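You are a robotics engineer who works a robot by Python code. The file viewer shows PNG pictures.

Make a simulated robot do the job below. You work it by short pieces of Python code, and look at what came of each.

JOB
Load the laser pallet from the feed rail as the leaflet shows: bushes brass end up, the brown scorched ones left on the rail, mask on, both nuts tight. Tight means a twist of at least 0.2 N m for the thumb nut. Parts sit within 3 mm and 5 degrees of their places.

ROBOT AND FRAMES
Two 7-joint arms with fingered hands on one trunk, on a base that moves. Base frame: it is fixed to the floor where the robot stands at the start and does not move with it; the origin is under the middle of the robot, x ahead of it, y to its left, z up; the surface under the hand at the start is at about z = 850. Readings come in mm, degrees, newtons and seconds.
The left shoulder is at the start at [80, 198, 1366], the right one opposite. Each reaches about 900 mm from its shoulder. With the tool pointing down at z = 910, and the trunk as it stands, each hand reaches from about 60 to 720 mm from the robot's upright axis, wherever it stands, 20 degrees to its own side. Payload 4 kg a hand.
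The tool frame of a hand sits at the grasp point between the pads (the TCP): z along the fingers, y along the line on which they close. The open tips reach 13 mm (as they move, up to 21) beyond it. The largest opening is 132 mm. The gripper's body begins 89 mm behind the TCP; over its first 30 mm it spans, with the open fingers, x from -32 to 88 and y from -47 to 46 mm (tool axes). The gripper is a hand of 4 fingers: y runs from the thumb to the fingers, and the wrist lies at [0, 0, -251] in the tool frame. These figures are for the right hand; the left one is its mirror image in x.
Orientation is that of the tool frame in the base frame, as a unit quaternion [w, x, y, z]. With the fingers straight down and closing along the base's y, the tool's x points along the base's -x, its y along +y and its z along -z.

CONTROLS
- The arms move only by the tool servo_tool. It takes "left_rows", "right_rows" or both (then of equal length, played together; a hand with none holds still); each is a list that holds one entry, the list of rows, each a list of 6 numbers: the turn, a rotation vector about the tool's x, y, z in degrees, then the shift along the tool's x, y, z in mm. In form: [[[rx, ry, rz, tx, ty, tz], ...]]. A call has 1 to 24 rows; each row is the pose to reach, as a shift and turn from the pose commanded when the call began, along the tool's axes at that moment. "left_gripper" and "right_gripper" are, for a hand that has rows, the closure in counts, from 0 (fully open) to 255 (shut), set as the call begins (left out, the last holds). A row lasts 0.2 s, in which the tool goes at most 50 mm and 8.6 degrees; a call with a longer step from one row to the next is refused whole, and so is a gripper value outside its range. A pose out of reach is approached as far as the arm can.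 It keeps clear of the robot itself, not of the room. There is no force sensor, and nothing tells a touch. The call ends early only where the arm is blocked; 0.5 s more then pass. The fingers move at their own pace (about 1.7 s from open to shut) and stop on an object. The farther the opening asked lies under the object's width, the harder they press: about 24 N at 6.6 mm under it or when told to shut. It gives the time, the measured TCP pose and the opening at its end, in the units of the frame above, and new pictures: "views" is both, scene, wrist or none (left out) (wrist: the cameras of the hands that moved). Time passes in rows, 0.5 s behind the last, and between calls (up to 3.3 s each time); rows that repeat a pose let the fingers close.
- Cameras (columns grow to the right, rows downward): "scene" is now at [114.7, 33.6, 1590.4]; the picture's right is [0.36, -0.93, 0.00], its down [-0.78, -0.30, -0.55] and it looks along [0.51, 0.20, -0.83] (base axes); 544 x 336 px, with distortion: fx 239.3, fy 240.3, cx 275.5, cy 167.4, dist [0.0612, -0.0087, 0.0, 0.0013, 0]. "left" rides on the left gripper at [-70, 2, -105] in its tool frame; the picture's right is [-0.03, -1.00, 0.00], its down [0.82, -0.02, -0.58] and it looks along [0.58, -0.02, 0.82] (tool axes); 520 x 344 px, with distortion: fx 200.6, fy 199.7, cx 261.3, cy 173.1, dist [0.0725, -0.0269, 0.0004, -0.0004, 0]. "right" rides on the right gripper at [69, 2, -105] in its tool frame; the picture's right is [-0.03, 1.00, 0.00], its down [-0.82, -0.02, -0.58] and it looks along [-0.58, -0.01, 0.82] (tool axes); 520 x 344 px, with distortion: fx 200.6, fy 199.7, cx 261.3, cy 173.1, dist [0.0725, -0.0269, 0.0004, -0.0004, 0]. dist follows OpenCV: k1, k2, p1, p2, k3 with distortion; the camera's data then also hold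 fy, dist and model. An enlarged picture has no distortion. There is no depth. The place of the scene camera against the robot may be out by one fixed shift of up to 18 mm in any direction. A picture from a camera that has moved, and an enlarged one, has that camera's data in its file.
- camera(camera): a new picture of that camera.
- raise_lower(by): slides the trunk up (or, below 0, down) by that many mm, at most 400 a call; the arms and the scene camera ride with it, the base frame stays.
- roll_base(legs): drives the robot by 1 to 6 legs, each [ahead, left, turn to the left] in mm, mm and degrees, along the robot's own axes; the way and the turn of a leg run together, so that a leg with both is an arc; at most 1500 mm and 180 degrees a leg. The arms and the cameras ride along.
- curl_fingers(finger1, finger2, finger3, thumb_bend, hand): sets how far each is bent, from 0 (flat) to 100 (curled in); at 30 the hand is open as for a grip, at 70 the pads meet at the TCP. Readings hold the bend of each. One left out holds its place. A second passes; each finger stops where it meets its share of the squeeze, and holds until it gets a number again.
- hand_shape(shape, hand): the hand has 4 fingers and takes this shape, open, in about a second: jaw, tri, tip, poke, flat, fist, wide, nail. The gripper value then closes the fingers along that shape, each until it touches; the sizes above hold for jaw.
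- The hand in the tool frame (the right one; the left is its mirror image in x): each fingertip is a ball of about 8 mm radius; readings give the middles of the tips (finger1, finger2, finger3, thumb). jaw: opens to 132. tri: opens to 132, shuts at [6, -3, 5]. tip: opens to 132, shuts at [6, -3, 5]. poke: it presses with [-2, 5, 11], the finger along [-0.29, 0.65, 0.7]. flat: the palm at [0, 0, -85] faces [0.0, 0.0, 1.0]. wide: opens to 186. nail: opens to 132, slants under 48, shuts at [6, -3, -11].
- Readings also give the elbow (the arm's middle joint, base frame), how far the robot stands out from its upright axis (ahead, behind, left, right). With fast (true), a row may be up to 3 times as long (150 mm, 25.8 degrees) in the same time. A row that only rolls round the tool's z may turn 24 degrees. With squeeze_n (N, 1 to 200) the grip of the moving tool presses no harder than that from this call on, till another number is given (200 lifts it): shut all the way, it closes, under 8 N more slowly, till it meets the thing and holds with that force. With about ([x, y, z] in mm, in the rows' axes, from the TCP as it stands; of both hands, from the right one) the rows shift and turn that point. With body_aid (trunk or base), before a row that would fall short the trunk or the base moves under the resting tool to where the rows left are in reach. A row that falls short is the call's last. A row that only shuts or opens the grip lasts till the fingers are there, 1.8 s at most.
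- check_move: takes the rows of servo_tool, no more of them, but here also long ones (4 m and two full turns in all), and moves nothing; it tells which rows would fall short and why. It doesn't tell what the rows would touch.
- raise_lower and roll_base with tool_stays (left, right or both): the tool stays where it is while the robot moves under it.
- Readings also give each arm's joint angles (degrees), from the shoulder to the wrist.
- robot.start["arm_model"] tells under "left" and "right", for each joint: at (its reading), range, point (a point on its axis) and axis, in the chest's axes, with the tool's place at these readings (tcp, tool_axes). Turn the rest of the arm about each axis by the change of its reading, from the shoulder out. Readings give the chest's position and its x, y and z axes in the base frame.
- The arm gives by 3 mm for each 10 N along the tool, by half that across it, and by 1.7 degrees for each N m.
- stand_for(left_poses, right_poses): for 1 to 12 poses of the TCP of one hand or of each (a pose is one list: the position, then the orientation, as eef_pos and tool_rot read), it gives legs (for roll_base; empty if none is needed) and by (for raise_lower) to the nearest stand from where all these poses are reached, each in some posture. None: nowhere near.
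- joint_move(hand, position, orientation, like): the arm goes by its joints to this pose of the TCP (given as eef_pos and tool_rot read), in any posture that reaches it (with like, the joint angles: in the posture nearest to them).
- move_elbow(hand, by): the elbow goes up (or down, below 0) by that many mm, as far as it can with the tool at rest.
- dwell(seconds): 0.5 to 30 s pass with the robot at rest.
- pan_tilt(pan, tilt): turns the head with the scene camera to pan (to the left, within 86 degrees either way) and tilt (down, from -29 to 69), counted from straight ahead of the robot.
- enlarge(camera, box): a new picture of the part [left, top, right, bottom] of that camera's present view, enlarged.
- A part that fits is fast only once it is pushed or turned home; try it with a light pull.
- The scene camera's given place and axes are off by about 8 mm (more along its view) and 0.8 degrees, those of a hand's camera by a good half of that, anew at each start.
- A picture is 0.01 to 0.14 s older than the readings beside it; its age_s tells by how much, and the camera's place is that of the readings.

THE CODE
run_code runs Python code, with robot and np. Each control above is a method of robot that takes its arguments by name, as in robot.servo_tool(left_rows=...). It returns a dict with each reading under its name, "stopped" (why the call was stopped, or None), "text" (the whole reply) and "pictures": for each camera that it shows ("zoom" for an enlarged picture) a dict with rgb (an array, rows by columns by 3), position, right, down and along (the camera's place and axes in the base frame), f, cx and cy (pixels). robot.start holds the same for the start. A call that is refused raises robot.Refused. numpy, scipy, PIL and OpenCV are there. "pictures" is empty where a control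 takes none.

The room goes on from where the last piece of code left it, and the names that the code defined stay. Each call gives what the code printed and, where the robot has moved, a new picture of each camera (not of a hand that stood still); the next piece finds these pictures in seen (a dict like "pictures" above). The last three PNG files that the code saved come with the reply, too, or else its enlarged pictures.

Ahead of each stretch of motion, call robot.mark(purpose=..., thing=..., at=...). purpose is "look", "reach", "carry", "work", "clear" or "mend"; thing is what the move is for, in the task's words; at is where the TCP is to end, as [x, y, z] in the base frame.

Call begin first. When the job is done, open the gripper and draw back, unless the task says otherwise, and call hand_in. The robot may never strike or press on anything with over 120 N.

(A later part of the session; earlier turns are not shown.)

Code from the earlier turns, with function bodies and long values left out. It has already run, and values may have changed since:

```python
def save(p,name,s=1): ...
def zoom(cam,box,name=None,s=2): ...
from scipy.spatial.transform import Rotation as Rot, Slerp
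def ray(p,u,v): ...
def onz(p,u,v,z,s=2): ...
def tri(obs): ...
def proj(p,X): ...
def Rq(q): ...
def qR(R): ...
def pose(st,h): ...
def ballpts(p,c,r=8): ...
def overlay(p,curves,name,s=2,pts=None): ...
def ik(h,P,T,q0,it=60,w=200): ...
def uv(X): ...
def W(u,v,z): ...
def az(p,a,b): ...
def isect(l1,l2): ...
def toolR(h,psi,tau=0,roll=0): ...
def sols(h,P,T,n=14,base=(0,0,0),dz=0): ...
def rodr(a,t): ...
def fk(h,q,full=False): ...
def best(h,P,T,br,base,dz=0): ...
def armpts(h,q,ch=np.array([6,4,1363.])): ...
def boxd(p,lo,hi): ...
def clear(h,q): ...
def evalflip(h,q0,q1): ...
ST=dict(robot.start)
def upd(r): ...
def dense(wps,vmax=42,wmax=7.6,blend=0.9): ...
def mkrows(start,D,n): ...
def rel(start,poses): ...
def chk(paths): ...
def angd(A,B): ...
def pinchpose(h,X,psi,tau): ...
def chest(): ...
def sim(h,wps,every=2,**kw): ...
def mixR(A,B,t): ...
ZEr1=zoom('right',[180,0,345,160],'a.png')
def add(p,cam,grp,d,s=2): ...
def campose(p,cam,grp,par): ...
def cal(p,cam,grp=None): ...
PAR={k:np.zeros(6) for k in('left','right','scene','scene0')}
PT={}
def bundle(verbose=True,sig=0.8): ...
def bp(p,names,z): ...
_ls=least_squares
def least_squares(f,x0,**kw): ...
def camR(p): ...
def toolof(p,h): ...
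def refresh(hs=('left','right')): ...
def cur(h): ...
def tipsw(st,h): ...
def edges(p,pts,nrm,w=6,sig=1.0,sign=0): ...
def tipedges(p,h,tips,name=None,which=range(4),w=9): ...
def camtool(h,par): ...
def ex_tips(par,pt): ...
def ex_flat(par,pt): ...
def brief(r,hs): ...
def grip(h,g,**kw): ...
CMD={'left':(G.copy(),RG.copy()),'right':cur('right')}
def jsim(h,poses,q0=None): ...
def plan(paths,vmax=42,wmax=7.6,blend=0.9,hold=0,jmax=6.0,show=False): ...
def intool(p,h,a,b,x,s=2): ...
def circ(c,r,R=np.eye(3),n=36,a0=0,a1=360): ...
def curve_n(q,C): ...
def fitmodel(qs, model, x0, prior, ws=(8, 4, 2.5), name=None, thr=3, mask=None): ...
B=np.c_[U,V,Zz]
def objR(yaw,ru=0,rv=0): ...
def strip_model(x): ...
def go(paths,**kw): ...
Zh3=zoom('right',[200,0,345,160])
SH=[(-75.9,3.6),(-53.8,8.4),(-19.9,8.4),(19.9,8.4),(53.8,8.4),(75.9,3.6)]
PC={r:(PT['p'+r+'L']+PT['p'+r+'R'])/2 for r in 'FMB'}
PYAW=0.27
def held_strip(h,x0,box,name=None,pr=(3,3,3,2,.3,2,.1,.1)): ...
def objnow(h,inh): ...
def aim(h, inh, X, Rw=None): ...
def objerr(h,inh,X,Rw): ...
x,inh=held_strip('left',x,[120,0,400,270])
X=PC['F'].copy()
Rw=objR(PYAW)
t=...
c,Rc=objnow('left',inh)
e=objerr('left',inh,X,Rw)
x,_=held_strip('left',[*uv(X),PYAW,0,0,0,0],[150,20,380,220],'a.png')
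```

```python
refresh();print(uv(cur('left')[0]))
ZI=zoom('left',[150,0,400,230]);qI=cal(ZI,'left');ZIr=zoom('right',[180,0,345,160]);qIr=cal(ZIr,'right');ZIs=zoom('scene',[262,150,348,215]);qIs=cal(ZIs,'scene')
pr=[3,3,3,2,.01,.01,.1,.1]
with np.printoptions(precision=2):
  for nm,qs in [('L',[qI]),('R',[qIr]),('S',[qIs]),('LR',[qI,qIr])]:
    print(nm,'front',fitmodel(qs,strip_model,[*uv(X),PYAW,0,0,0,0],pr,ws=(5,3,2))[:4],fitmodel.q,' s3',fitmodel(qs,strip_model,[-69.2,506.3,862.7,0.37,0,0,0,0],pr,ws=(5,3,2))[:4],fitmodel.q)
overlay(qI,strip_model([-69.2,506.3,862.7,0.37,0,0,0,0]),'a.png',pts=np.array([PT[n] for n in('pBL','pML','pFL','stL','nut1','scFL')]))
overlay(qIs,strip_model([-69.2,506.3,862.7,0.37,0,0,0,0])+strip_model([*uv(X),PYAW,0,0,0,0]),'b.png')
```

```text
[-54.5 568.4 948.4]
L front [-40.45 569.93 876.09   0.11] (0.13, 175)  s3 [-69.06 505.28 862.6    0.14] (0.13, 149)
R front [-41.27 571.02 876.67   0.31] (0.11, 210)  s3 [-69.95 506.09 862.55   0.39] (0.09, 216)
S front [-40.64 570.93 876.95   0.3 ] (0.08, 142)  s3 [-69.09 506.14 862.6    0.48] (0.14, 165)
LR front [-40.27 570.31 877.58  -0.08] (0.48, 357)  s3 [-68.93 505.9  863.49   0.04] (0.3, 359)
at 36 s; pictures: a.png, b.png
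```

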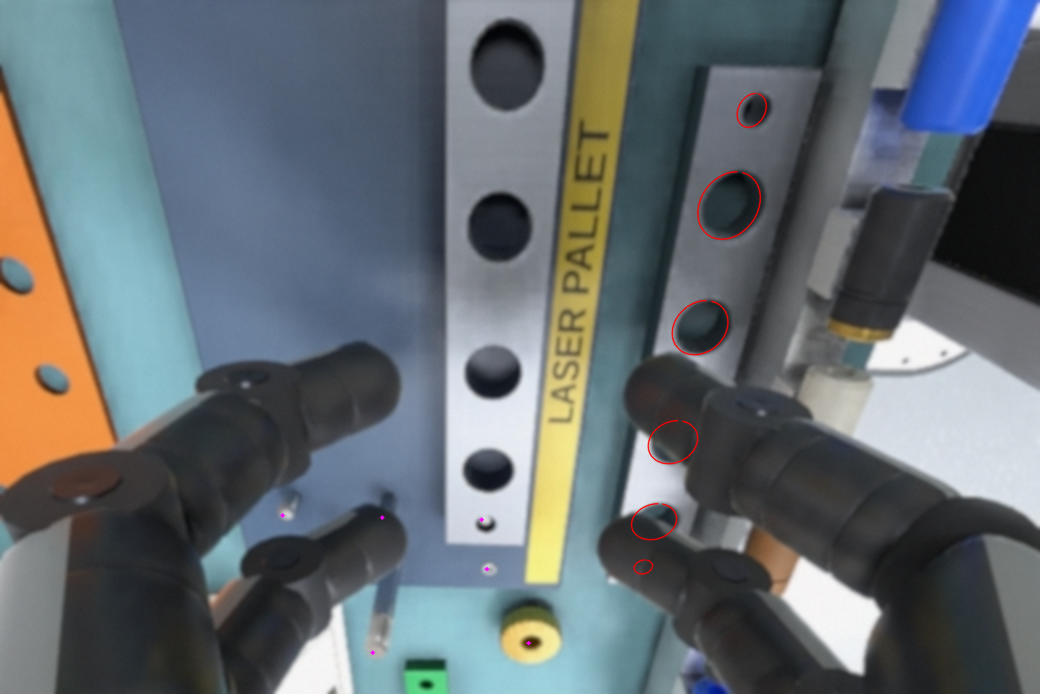

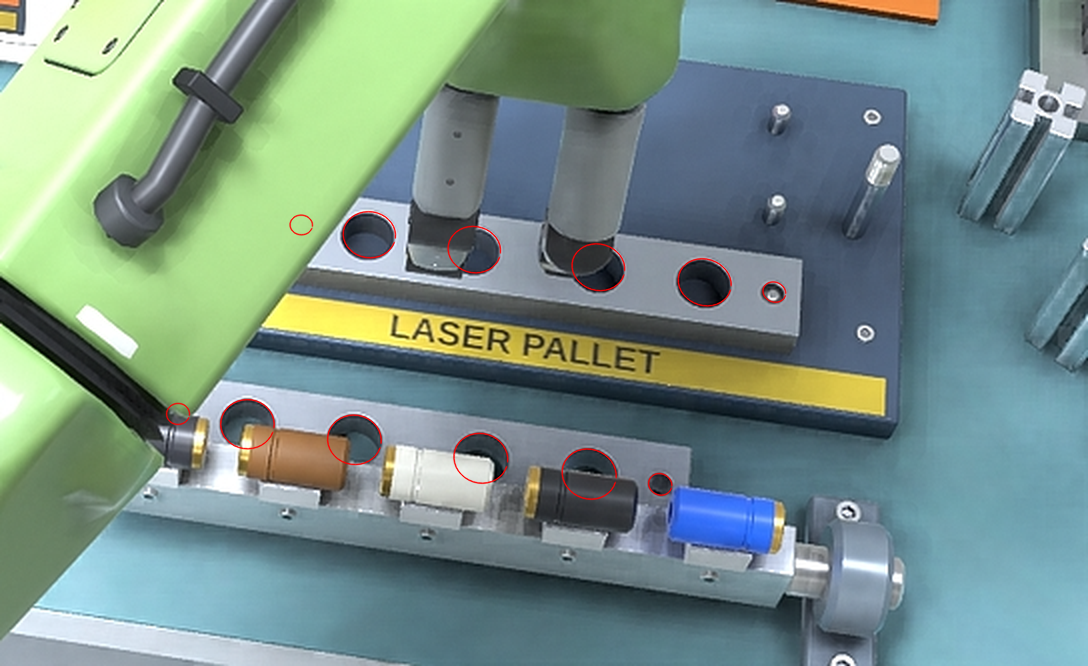

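```python
S3=W(-69.3,506.1,862.6)
robot.mark(purpose='reach',thing='nest strip',at=(S3+W(0,18,4)).tolist())
r=upd(robot.hand_shape(shape='wide',hand='left'));print(ST['left_bend'],ST['left_fingertips'])
r=upd(robot.curl_fingers(finger2=42.2,finger3=42.2,hand='left'));print(ST['left_bend'],ST['left_fingertips'],ST['left_shape'],ST['left_finger_gap'])
refresh()
zoom('right',[150,0,400,160],'b.png')
```

```text
[4.0, 4.0, 4.0, 32.0] [[-17.5, 99.9, -10.4], [18.7, 100.0, -10.9], [18.7, -100.5, -11.1], [-18.7, -95.2, -8.2]]
[4.0, 34.0, 34.0, 0.0] [[-17.5, 99.9, -10.4], [17.8, 68.0, 6.3], [18.0, -67.2, 5.3], [-18.9, -100.6, -14.5]] fingers 186.2
at 39 s; pictures: scene, left, b.png
```

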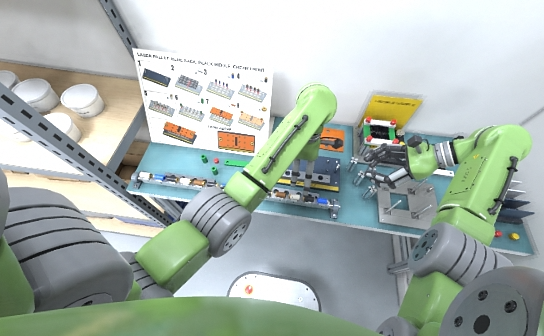

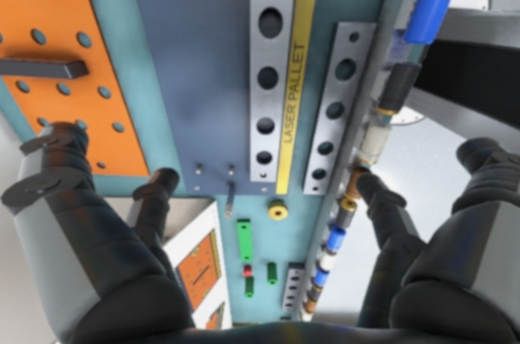

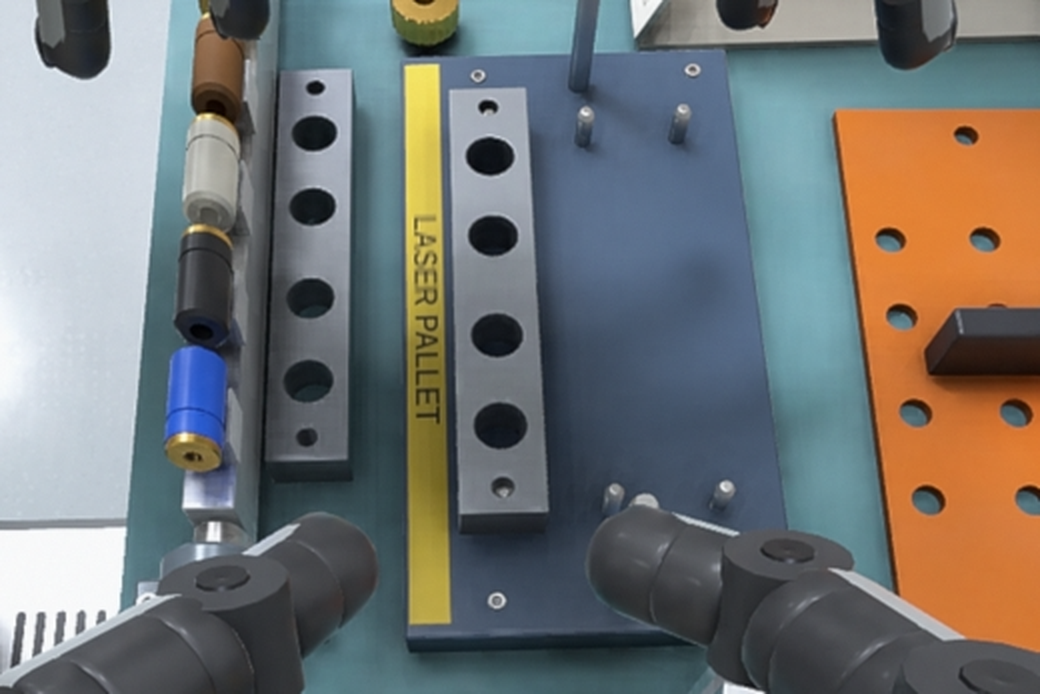

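```python
R3=toolR('left',0.35,0);OFF=np.array([18,0,5.2])
def tcp_for(X,R,off): return X-R@off
Hv=tcp_for(S3+[0,0,24],R3,OFF)
CMD['left']=cur('left')
wp=[(Hv+[0,0,55],R3),(Hv+[0,0,25],R3,15),(Hv,R3,9)]
plan({'left':wp},show=True)
r=go({'left':wp});print(ST['left_bend'],ST['left_fingertips'])
zoom('left',[110,40,410,260],'a.png')
zoom('right',[180,0,345,160],'b.png')
```

```text
left rows 19 ik err 0.2 qend [ -31  -22   80   39   40 -119  162] min [ -31  -24   68   38   40 -136   81] max [ -30   -6   88   45   51 -119  167]
t=42.9 stopped=None
 left uv=[-71.1 526.4 892. ] gap=186.3 q=[-31, -23, 82, 38, 40, -119, 161]
   err left [-1.68  2.28  0.24] [ 0.05 -0.04  0.11] rows 19
[4.0, 42.0, 42.0, 0.0] [[-17.5, 99.9, -10.4], [17.6, 53.8, 4.9], [18.3, -55.5, 6.4], [-18.9, -100.6, -14.5]]
at 43 s; pictures: scene, left, a.png, b.png
```

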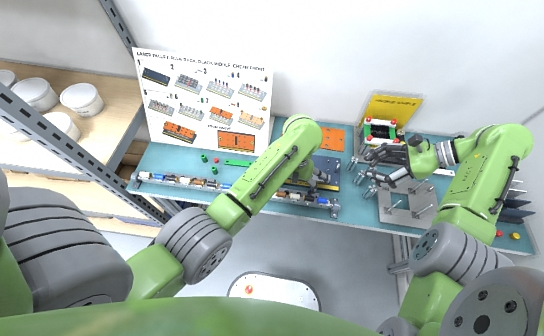

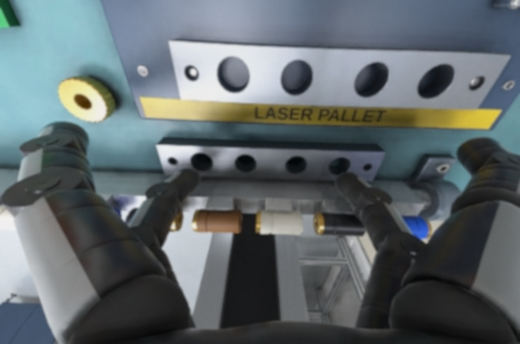

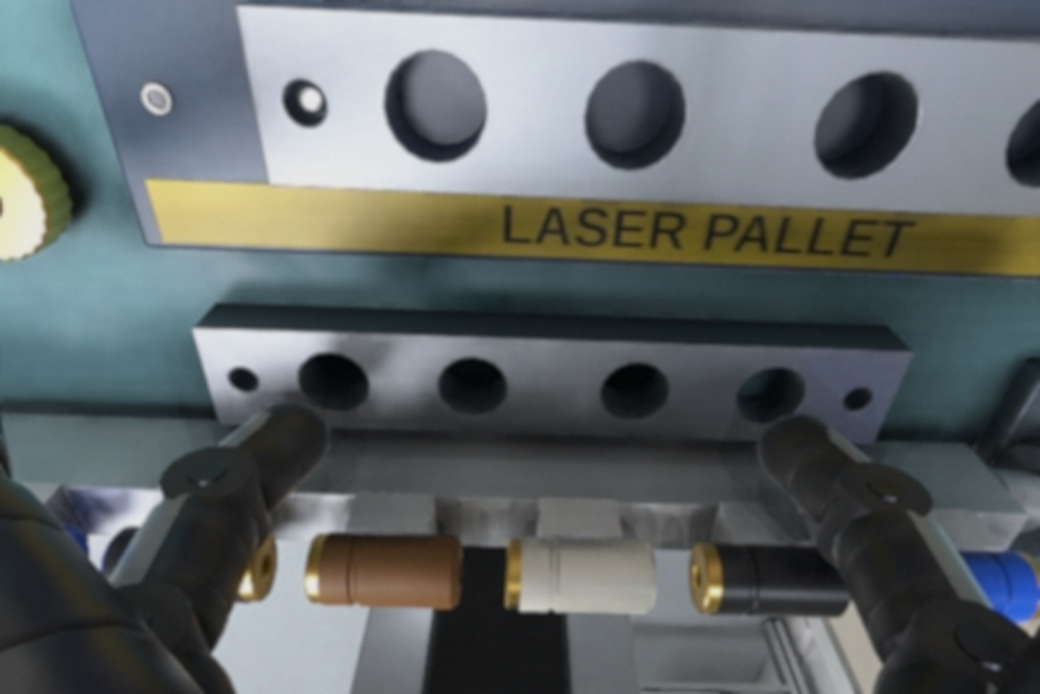

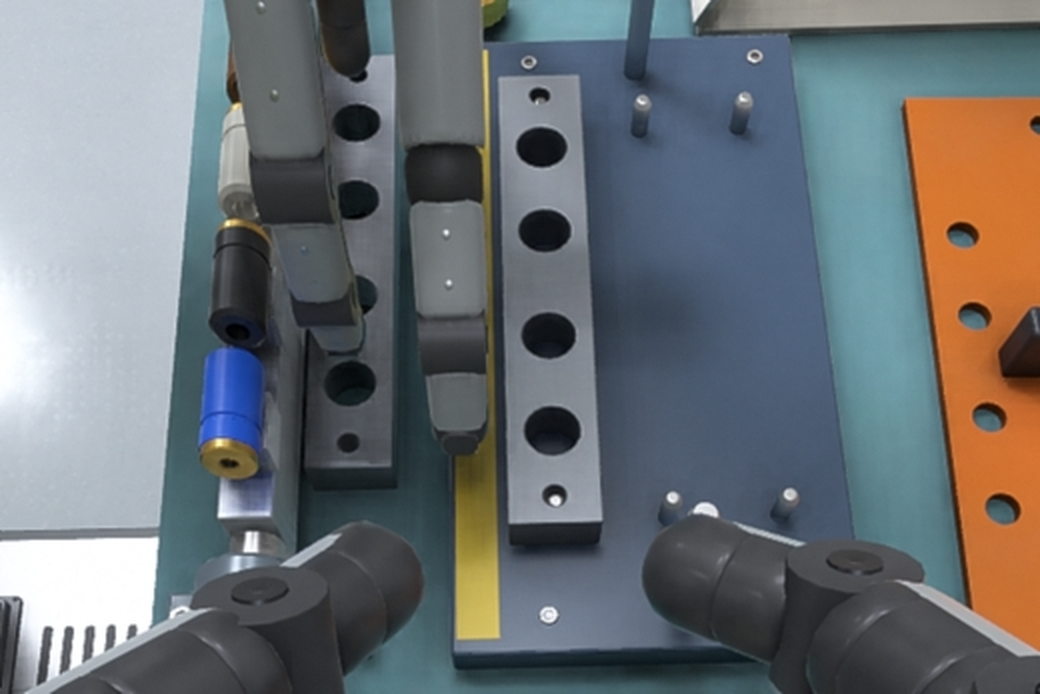

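```python
def fittips(h,which,box,name=None,z=None):
    z=z or zoom(h,box);tips=np.array(ST[h+'_fingertips']);out={}
    for _,j,c0,rays,e in tipedges(z,h,tips,name,which,w=5):
        o,R=camtool(h,PAR);D=rays@R.T
        r=_ls(lambda c:np.r_[(np.linalg.norm(np.cross(D,c-o),axis=1)-7.75)/0.3,(c[0]-18*np.sign(c0[0]))/0.1,(c[2]-c0[2])/0.8],c0,loss='cauchy')
        out[j]=r.x
    with np.printoptions(precision=2): print('tips',out)
    return out
refresh()
ZJ=zoom('left',[130,110,410,230]);qJ=cal(ZJ,'left')
tp=fittips('left',[1,2],None,'a.png',ZJ)
ZJ2=zoom('left',[130,20,520,200]);qJ2=cal(ZJ2,'left')
with np.printoptions(precision=2):
    x3=fitmodel([qJ],strip_model,[-69.2,506.3,862.7,0.37,0,0,0,0],[3,3,.2,2,.01,.01,.1,.1],ws=(5,3,2),name=['b.png']);print(x3,fitmodel.q)
    print('front',fitmodel([qJ2],strip_model,[-40.6,571,876.7,0.3,0,0,0,0],[3,3,3,2,.01,.01,.1,.1],ws=(5,3,2)),fitmodel.q)
    P,R=cur('left');print([uv(P+R@t) for t in tp.values()]);c=W(*x3[:3]);Rs=objR(x3[3]);print(uv(c-53.8*Rs[:,0]),uv(c+53.8*Rs[:,0]))
```

```text
tips {1: array([18.01, 54.96,  4.78]), 2: array([ 18.01, -54.58,   5.06])}
[-68.4  506.73 862.41   0.16   0.    -0.    -0.07  -0.22] (0.17, 214)
front [-39.74 571.47 876.54   0.13  -0.    -0.     0.11  -0.06] (0.22, 212)
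[array([-125.9 ,  507.95,  887.2 ]), array([-16.37, 508.82, 887.  ])]
[-122.2   506.58  862.41] [-14.6  506.88 862.41]
at 43 s; pictures: a.png, b.png
```

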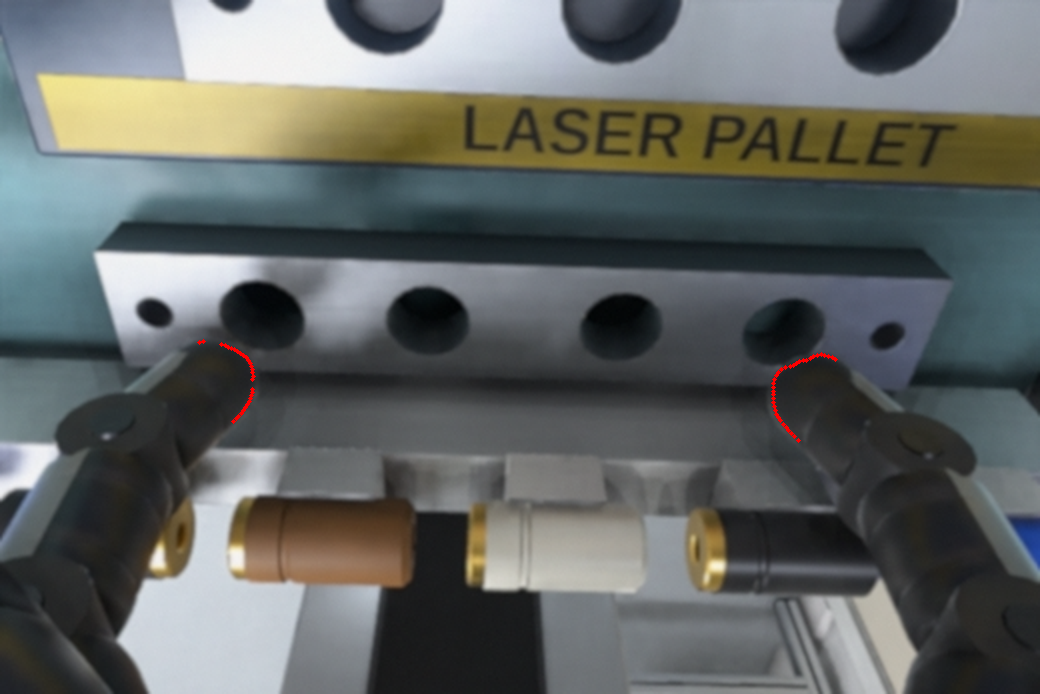

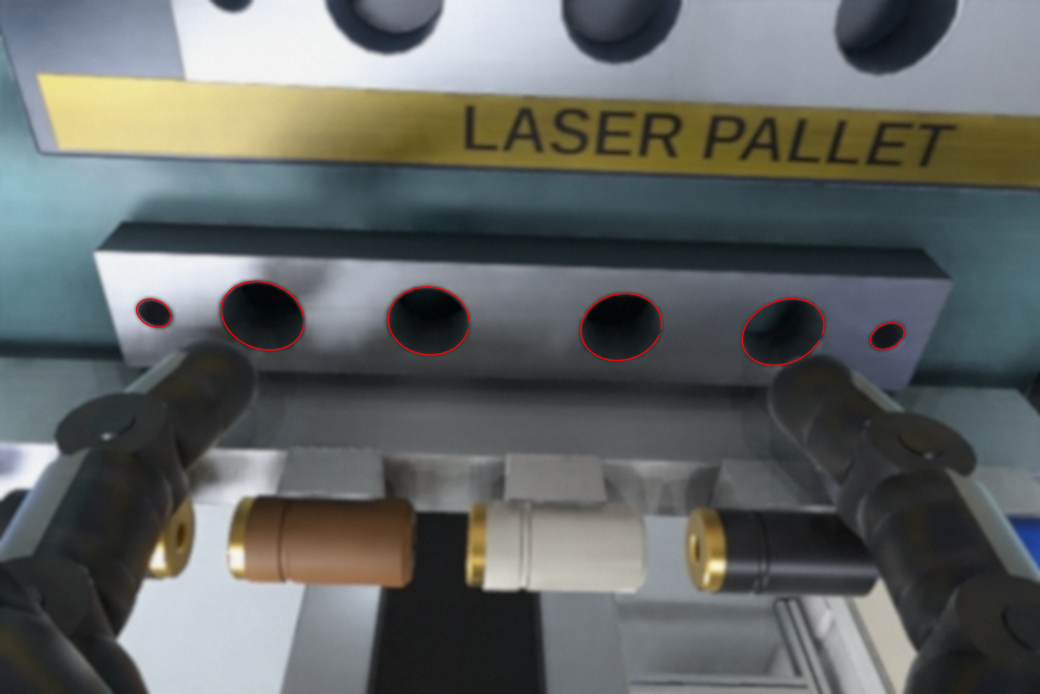

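```python
r=upd(robot.curl_fingers(finger2=43,finger3=43,hand='left'));print(ST['left_bend'],ST['left_fingertips']);refresh()
inh=(np.array([18,0.2,5.0]),cur('left')[1].T@objR(0.45))
X=W(*x3[:3]);Rw=objR(x3[3])
t1=aim('left',inh,X+[0,0,11],Rw);t2=aim('left',inh,X+[0,0,-2.5],Rw)
r=go({'left':[(*t1,6),(*t2,3.5)]},blend=0.5);objerr('left',inh,X,Rw);print(ST['left_bend'],ST['left_fingertips'])
zoom('left',[130,110,410,230],'a.png')
zoom('right',[180,20,300,140],'b.png')
```

```text
[4.0, 43.0, 43.0, 0.0] [[-17.5, 99.9, -10.4], [18.3, 53.3, 5.7], [17.9, -53.0, 5.1], [-18.9, -100.6, -14.5]]
t=45.9 stopped=None
 left uv=[-69.6 524.5 865.3] gap=186.3 q=[-31, -22, 77, 38, 38, -114, 159]
   err left [-2.91  2.12  0.73] [-0.02  0.04  0.38] rows 8
  thing off by [-1.22 -0.27 -2.07] [-0.08  0.1   0.27]
[4.0, 43.0, 43.0, 0.0] [[-17.5, 99.9, -10.4], [17.8, 53.2, 6.1], [17.9, -53.0, 5.1], [-18.9, -100.6, -14.5]]
at 46 s; pictures: scene, left, a.png, b.png
```

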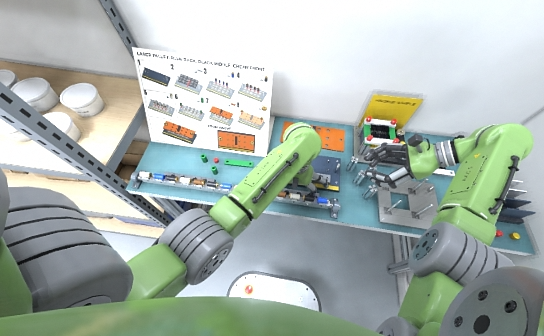

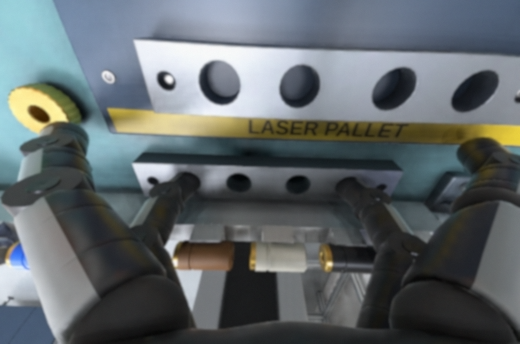

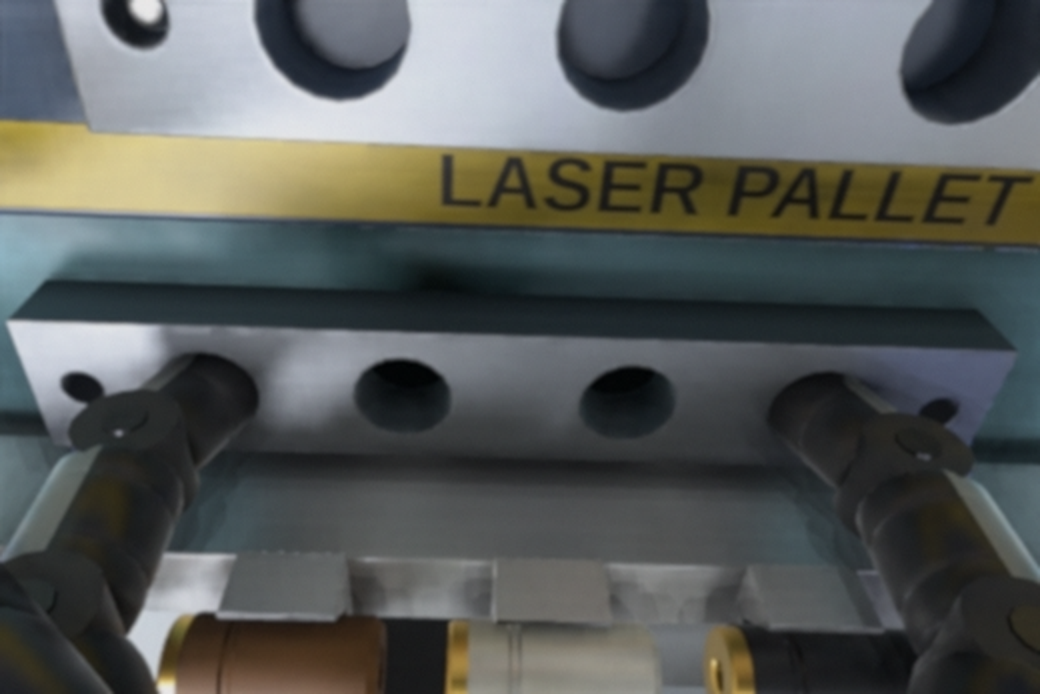

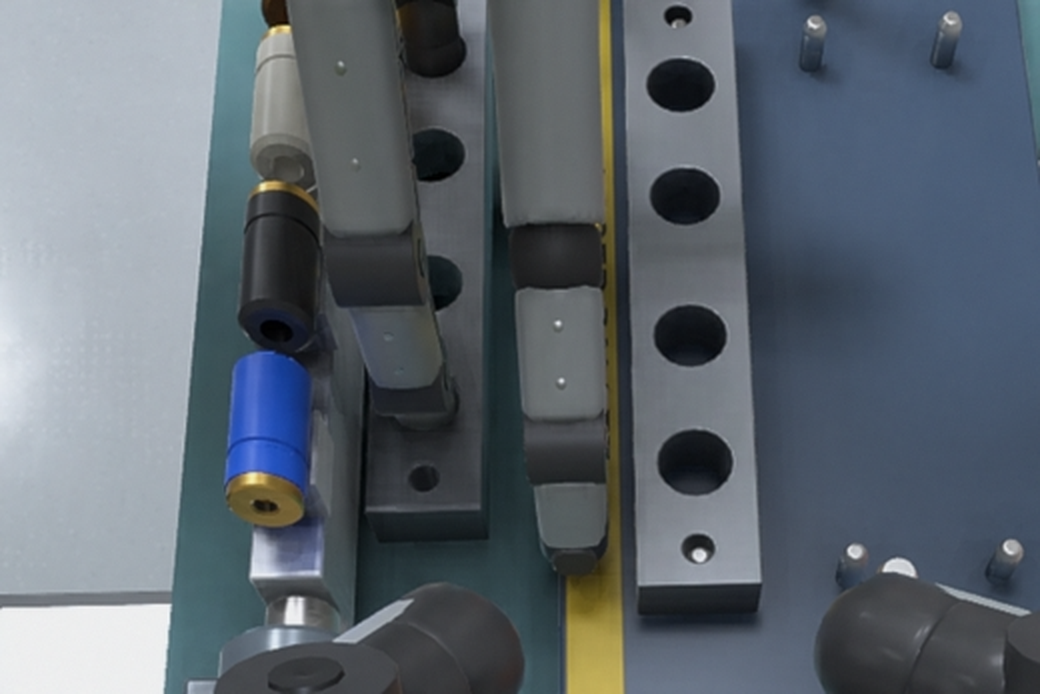

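```python
r=upd(robot.curl_fingers(finger2=55,finger3=55,hand='left'));print(ST['left_bend'],ST['left_fingertips']);refresh()
robot.mark(purpose='carry',thing='nest strip',at=(PC['M']+W(0,18,6)).tolist())
c0,Rc0=CMD['left']
r=go({'left':[(c0+W(0,2,8),Rc0,5),(c0+W(0,6,25),Rc0,10)]},blend=0.6);print(ST['left_bend'],ST['left_fingertips'])
c,Rc=objnow('left',inh)
x,inh3=held_strip('left',[*uv(c+[0,0,2]),0.4,0,0,0,0],[130,110,410,230],'a.png',pr=(3,3,3,2,3,2,.1,.1))
zoom('right',[180,0,345,160],'b.png')
```

```text
[4.0, 44.0, 44.0, 0.0] [[-17.5, 99.9, -10.4], [18.5, 51.4, 5.4], [18.5, -50.7, 6.4], [-18.9, -100.6, -14.5]]
t=48.1 stopped=None
 left uv=[-68.2 530.1 889.6] gap=186.3 q=[-31, -21, 80, 38, 40, -118, 161]
   err left [-1.6   1.73 -0.02] [ 0.1  -0.05  0.36] rows 5
[4.0, 44.0, 44.0, 0.0] [[-17.5, 99.9, -10.4], [18.5, 51.4, 5.4], [18.5, -50.7, 6.4], [-18.9, -100.6, -14.5]]
strip [-68.17 511.71 886.92   0.22   0.34  -0.42   0.06  -0.23] (0.18, 169)
at 48 s; pictures: scene, left, a.png, b.png
```

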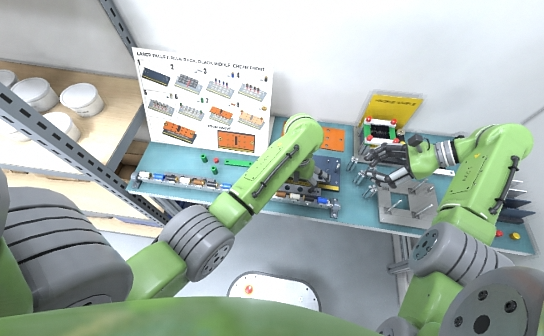

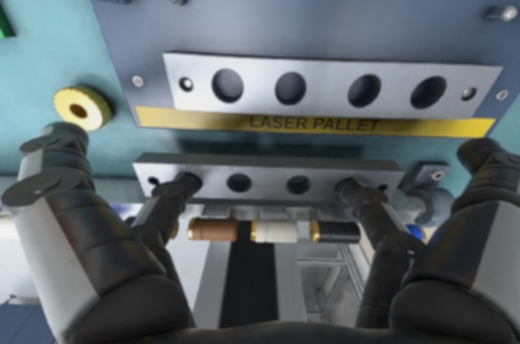

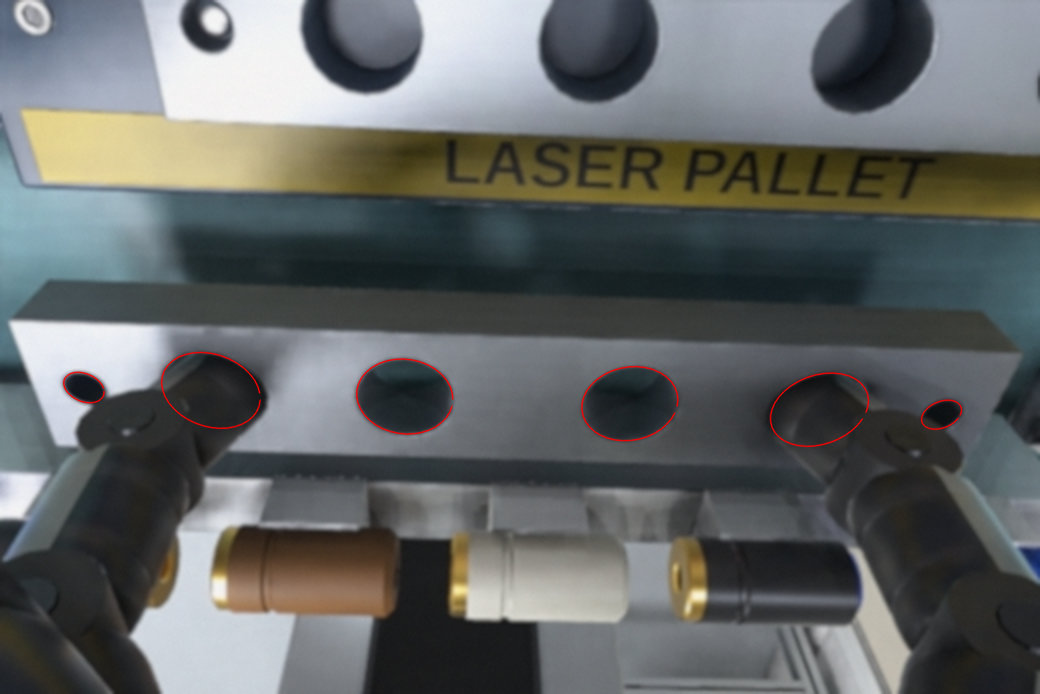

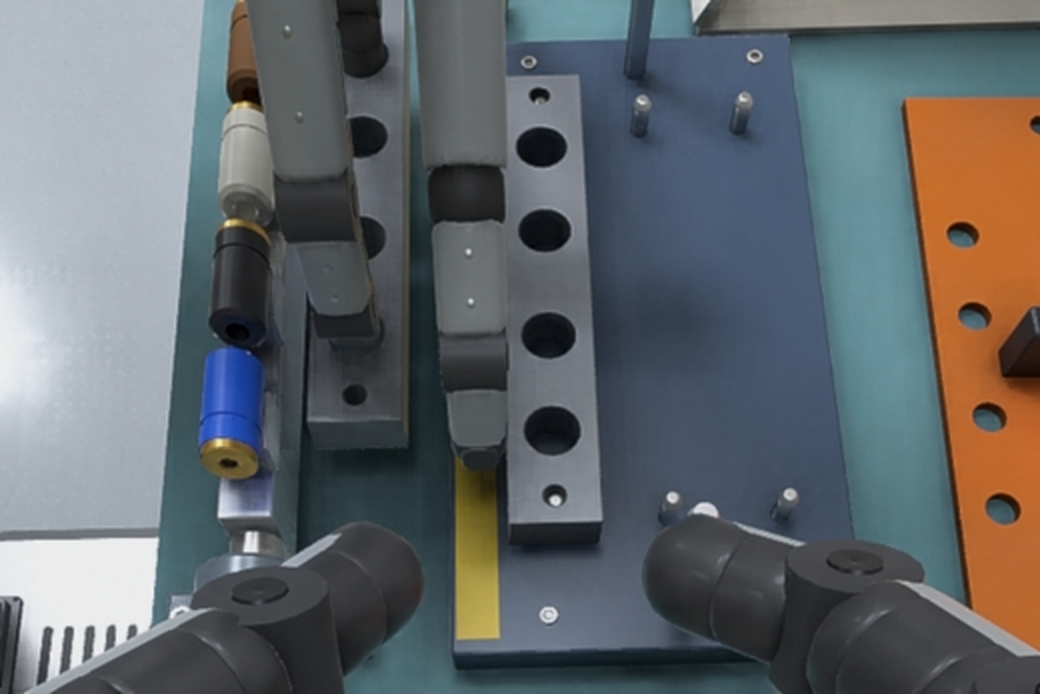

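```python
inh=inh3;X=PC['M'].copy();X[2]=891.5;Rw=objR(PYAW)
t=aim('left',inh,X,Rw);c0,Rc0=CMD['left']
wp=[(c0+W(8,14,36),Rc0,18),(t[0]+W(0,-8,36),t[1],25),(t[0]+[0,0,22],t[1],12),(*t,8)]
r=go({'left':wp});objerr('left',inh,X,Rw)
def pins_in(h,names,box=None,name=None,r=1.75):
    # offset of the pallet as this camera sees it now
    qs=[]
    for n in names:
        q0=cal(robot.camera(camera=h)['pictures'][h],h) if not qs else q0
        u_,v_=proj(q0,PT[n])[0]
        if 8<u_<512 and 8<v_<336: qs.append((n,cal(zoom(h,[max(u_-40,0),max(v_-28,0),min(u_+40,520),min(v_+28,344)]),h)))
    return qs
c,Rc=objnow('left',inh)
x,inh=held_strip('left',[*uv(c),PYAW,0,0,0,0],[130,110,410,230],pr=(3,3,3,2,1,2,.1,.1))
ZK=zoom('left',[100,60,440,240]);q=cal(ZK,'left');overlay(q,strip_model(x),'a.png',pts=np.array([PT[n] for n in('pBR','pMR','pBL','pML','stL','stR','scBL','scBR')]))
ZKr=zoom('right',[200,0,345,160]);q=cal(ZKr,'right');overlay(q,strip_model(x),'b.png',pts=np.array([PT[n] for n in('pBR','pMR','pBL','pML')]))
```

```text
t=50.8 stopped=None
 left uv=[-40.2 623.7 894.3] gap=186.3 q=[-28, 10, 60, 22, 37, -113, 156]
   err left [-1.4   0.42  0.25] [-0.01 -0.21  0.32] rows 12
  thing off by [ 0.2  -1.31  0.3 ] [-0.11 -0.16 -0.04]
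strip [-40.08 605.41 891.73   0.25  -0.75  -0.17   0.02  -0.26] (0.17, 171)
at 51 s; pictures: scene, left, a.png, b.png
```

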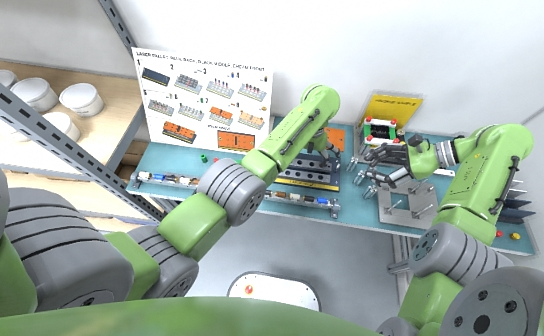

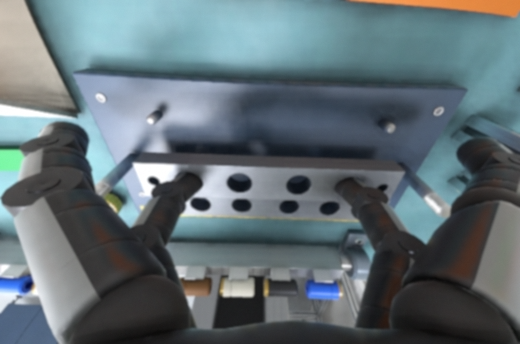

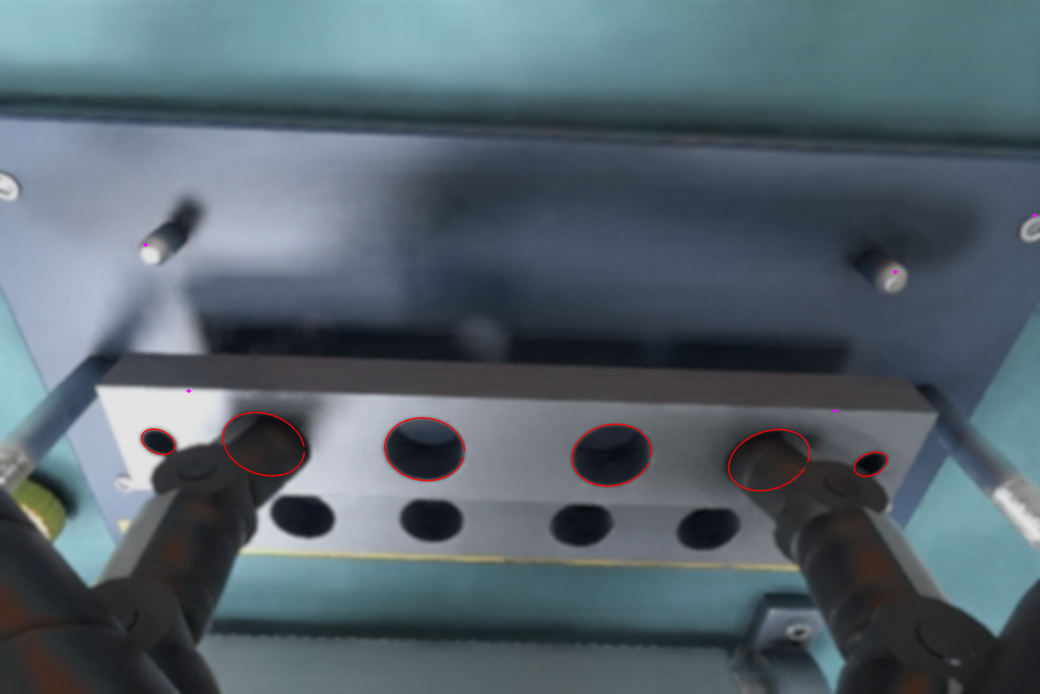

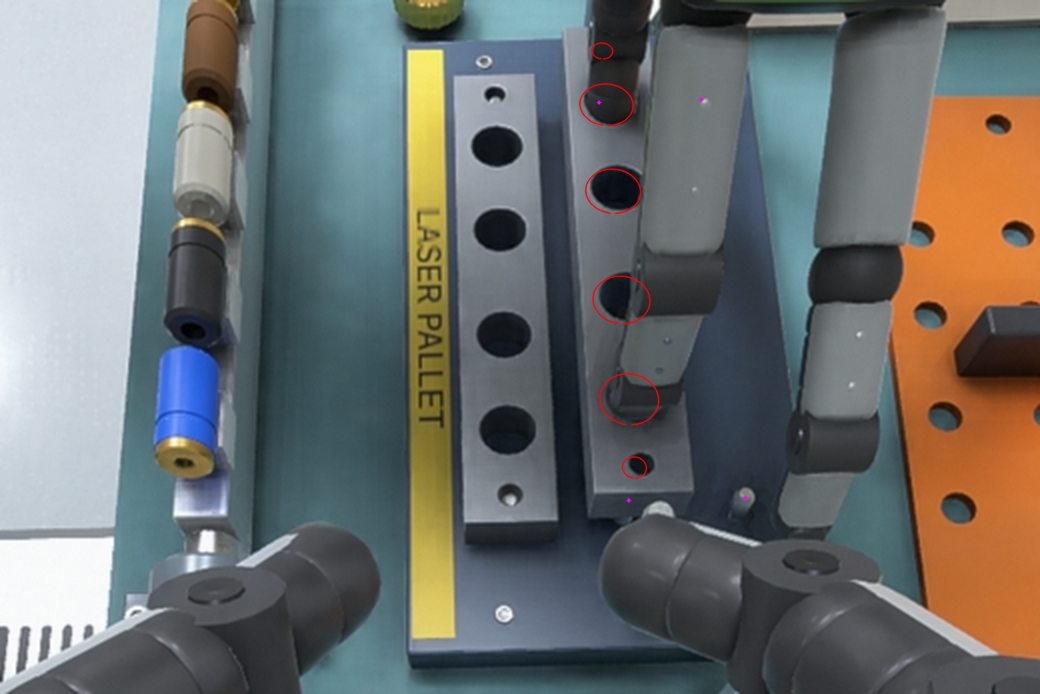

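```python
PCEN=W(-40.4,606.6,875)
SEAT={'F':[-40.7,571.0,876.8,0.3]}
def holes_of(row,idx=(1,2,3,4)):
    x=SEAT[row];c=W(*x[:3]);R=objR(x[3]);return [circ(c+R[:,0]*SH[i][0],SH[i][1],R) for i in idx]
def pinc(n): return circ(PT[n],1.75 if n[0]=='p' else 2.75 if n[:2]=='st' else 3.0,n=20)
def Tof(x):
    R=B@Rot.from_rotvec(np.radians(x[3:6])).as_matrix()@B.T;return R,PCEN+B@x[:3]-R@PCEN
def register(qs,curves,name=None,ws=(8,4,2.5),x0=np.zeros(6),prior=(2,2,2,.25,.25,.25),mask=None):
    def model(x):
        R,t=Tof(x);return [C@R.T+t for C in curves]
    x=fitmodel(qs,model,x0,prior,ws=ws,name=name,mask=mask)
    with np.printoptions(precision=2): print('register',x,fitmodel.q)
    return Tof(x)
ZK2=zoom('left',[70,70,470,240]);qK=cal(ZK2,'left')
Tr=register([qK],holes_of('F')+[pinc(n) for n in('pBL','pBR','scBL','scBR')],['a.png'],ws=(4,3,2),x0=np.array([0,-1.5,-.8,0,0,0]))
Xs=Tr[0]@X+Tr[1];Rws=Tr[0]@Rw
objerr('left',inh,Xs,Rws)
q=cal(ZKr,'right');Tq=register([q],holes_of('F',range(1,5))+[pinc(n) for n in('pBR','scFL','scFR')],ws=(4,3,2))
xr=fitmodel([q],lambda x:[strip_model(x)[i] for i in (2,3,5)],[*x[:1],x[1]+2,*x[2:]],[2,2,.3,.1,.01,.01,.01,.01],ws=(3,2),name=['b.png']);print(uv(Tq[0].T@(W(*xr[:3])-Tq[1])-X))
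```

```text
register [ 0.57 -2.24 -0.02  1.25 -0.02 -0.26] (0.34, 214)
  thing off by [-0.34  1.34  0.26] [-2.   -0.15  0.24]
register [-1.61  0.07 -0.62  0.71  0.37  0.11] (0.15, 196)
[1.  0.6 1.4]
at 51 s; pictures: a.png, b.png
```

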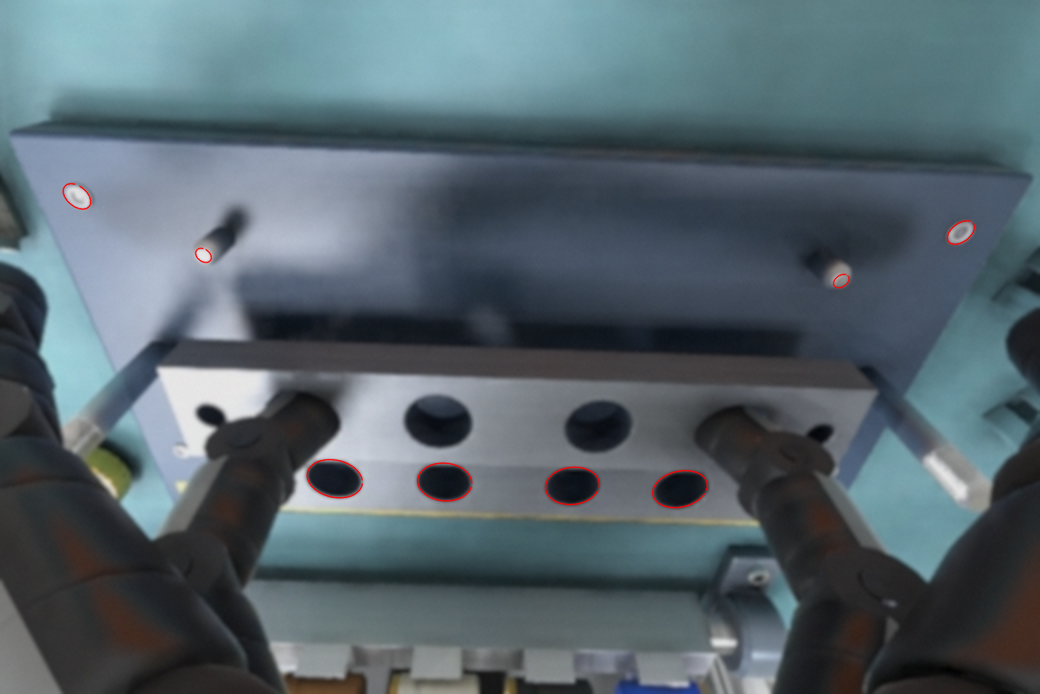

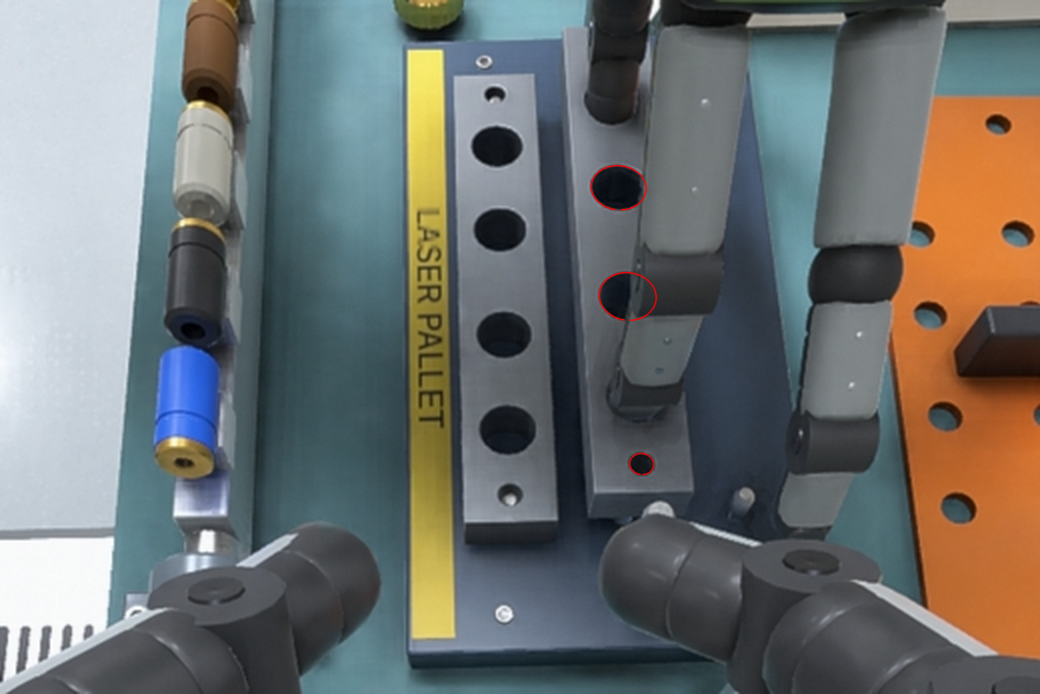

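```python
for nm,z in [('E',ZEr1),('H',Zh3),('I',ZIr),('K',ZKr)]:
    q=cal(z,'right');print(nm,uv(z['position']),end=' ');register([q],[pinc(n) for n in('pBR','scFR','scFL')]+[circ(PT[n],5.4) for n in ('m31','m33','m34')],ws=(4,3,2),prior=(.5,.5,.5,.01,.01,.01))
RP=(.5,.5,.5,.04,.04,.04)
Tr=register([qK],holes_of('F')+[pinc(n) for n in('pBL','pBR','scBL','scBR')],ws=(4,3,2),x0=np.array([0,-1.5,-.3,0,0,0]),prior=RP)
Xs=Tr[0]@X+Tr[1];Rws=Tr[0]@Rw
objerr('left',inh,Xs,Rws)
```

```text
E [ 171.6  563.3 1110.6] register [-0.3  -0.31  0.02 -0.    0.   -0.  ] (0.22, 168)
H [ 172.2  563.2 1110.5] register [-0.9  -0.01  0.43 -0.   -0.   -0.  ] (0.19, 148)
I [ 172.2  563.  1110.9] register [-0.58 -0.27  0.68 -0.   -0.   -0.  ] (0.18, 168)
K [ 172.2  563.2 1110.7] register [-0.71 -0.16  0.63 -0.   -0.    0.  ] (0.23, 159)
register [ 0.35 -2.33 -0.16  1.17 -0.38 -0.01] (0.36, 215)
  thing off by [-0.01  1.4   0.39] [-1.92  0.21 -0.02]
at 51 s; pictures: none, as the robot has not moved
```

```python
def shiftfit(q,C,x0=(0,0),ws=(5,3,2)):
    return fitmodel([q],lambda x:[c+W(x[0],x[1],0) for c in C],x0,[3,3],ws=ws)
with np.printoptions(precision=2):
    for i in (1,2,3,4): print('hole',i,shiftfit(qK,holes_of('F',[i]),(0,-1.5)),fitmodel.q)
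    for n,(a,b) in dict(pBL=(203,255),pBR=(841,277),scBL=(77,196),scBR=(960,232),scFL=(181,450),stR=(981,497),stL=(66,441)).items(): print(n,uv(onz(qK,a,b,PT[n][2])-PT[n]))
    print(ZK2['position'],ZK['position'],cur('left')[0],ST['left_eef_pos'])
zoom('scene',[285,140,350,200],'a.png')
```

```text
hole 1 [ 0.6  -1.52] (0.62, 36)
hole 2 [ 0.3  -1.06] (0.36, 33)
hole 3 [ 0.18 -1.41] (0.44, 34)
hole 4 [ 0.44 -1.94] (0.46, 36)
pBL [ 0.33 -2.19  0.  ]
pBR [ 0.93 -1.97  0.  ]
scBL [ 0.22 -1.75  0.  ]
scBR [ 1.54 -2.73  0.  ]
scFL [ 0.41 -1.24  0.  ]
stR [ 0.49 -1.94  0.  ]
stL [9.   7.42 0.  ]
[662.  212.  998.7] [662.  212.  998.7] [594.48 193.   894.32] [595.0, 195.4, 895.1]
at 51 s; pictures: a.png
```

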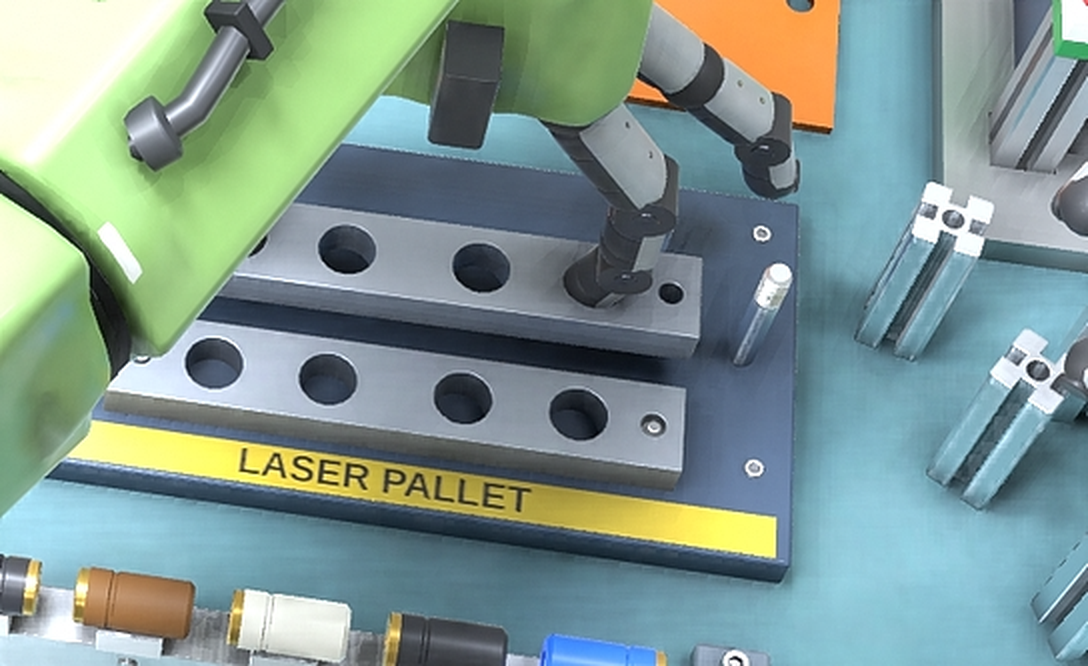

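```python
Xs=X+W(0.5,-1.9,0);Xs[2]=884.0
t=aim('left',inh,Xs,Rw)
r=go({'left':[(t[0]+[0,0,4],t[1],3),(*t,3)]},blend=0.4);e=objerr('left',inh,Xs,Rw)
if e[2]<1.6:
    Xs[2]=874.5;t=aim('left',inh,Xs,Rw)
    robot.mark(purpose='work',thing='nest strip',at=t[0].tolist())
    r=go({'left':[(*t,3.5)]},blend=0.4);e=objerr('left',inh,Xs,Rw)
ZL=zoom('scene',[275,150,345,195]);q=cal(ZL,'scene')
with np.printoptions(precision=2): print(fitmodel([q],lambda x:[strip_model(x)[i] for i in (2,3,5)],[*uv(PC['M'])[:2],877,.3,0,0,0,0],[2,.3,3,.1,.01,.01,.01,.01],ws=(4,2),name=['a.png']))
zoom('right',[200,0,345,160],'b.png')
```

```text
t=51.9 stopped=None
 left uv=[-39.4 623.5 885.7] gap=186.3 q=[-28, 9, 60, 23, 36, -112, 155]
   err left [-0.87  0.85 -0.84] [ 0.05 -0.17  0.37] rows 4
  thing off by [ 0.54  0.43 -1.11] [0.05 0.04 0.05]
t=53.0 stopped=None
 left uv=[-41.2 624.7 878.5] gap=186.3 q=[-28, 9, 59, 23, 35, -110, 154]
   err left [-2.21  2.5   0.34] [ 0.12 -0.07  0.42] rows 4
  thing off by [-1.33  1.65  1.16] [0.08 0.1  0.05]
[-40.77 606.3  876.21   0.33   0.    -0.     0.     0.  ]
at 53 s; pictures: scene, left, a.png, b.png
```

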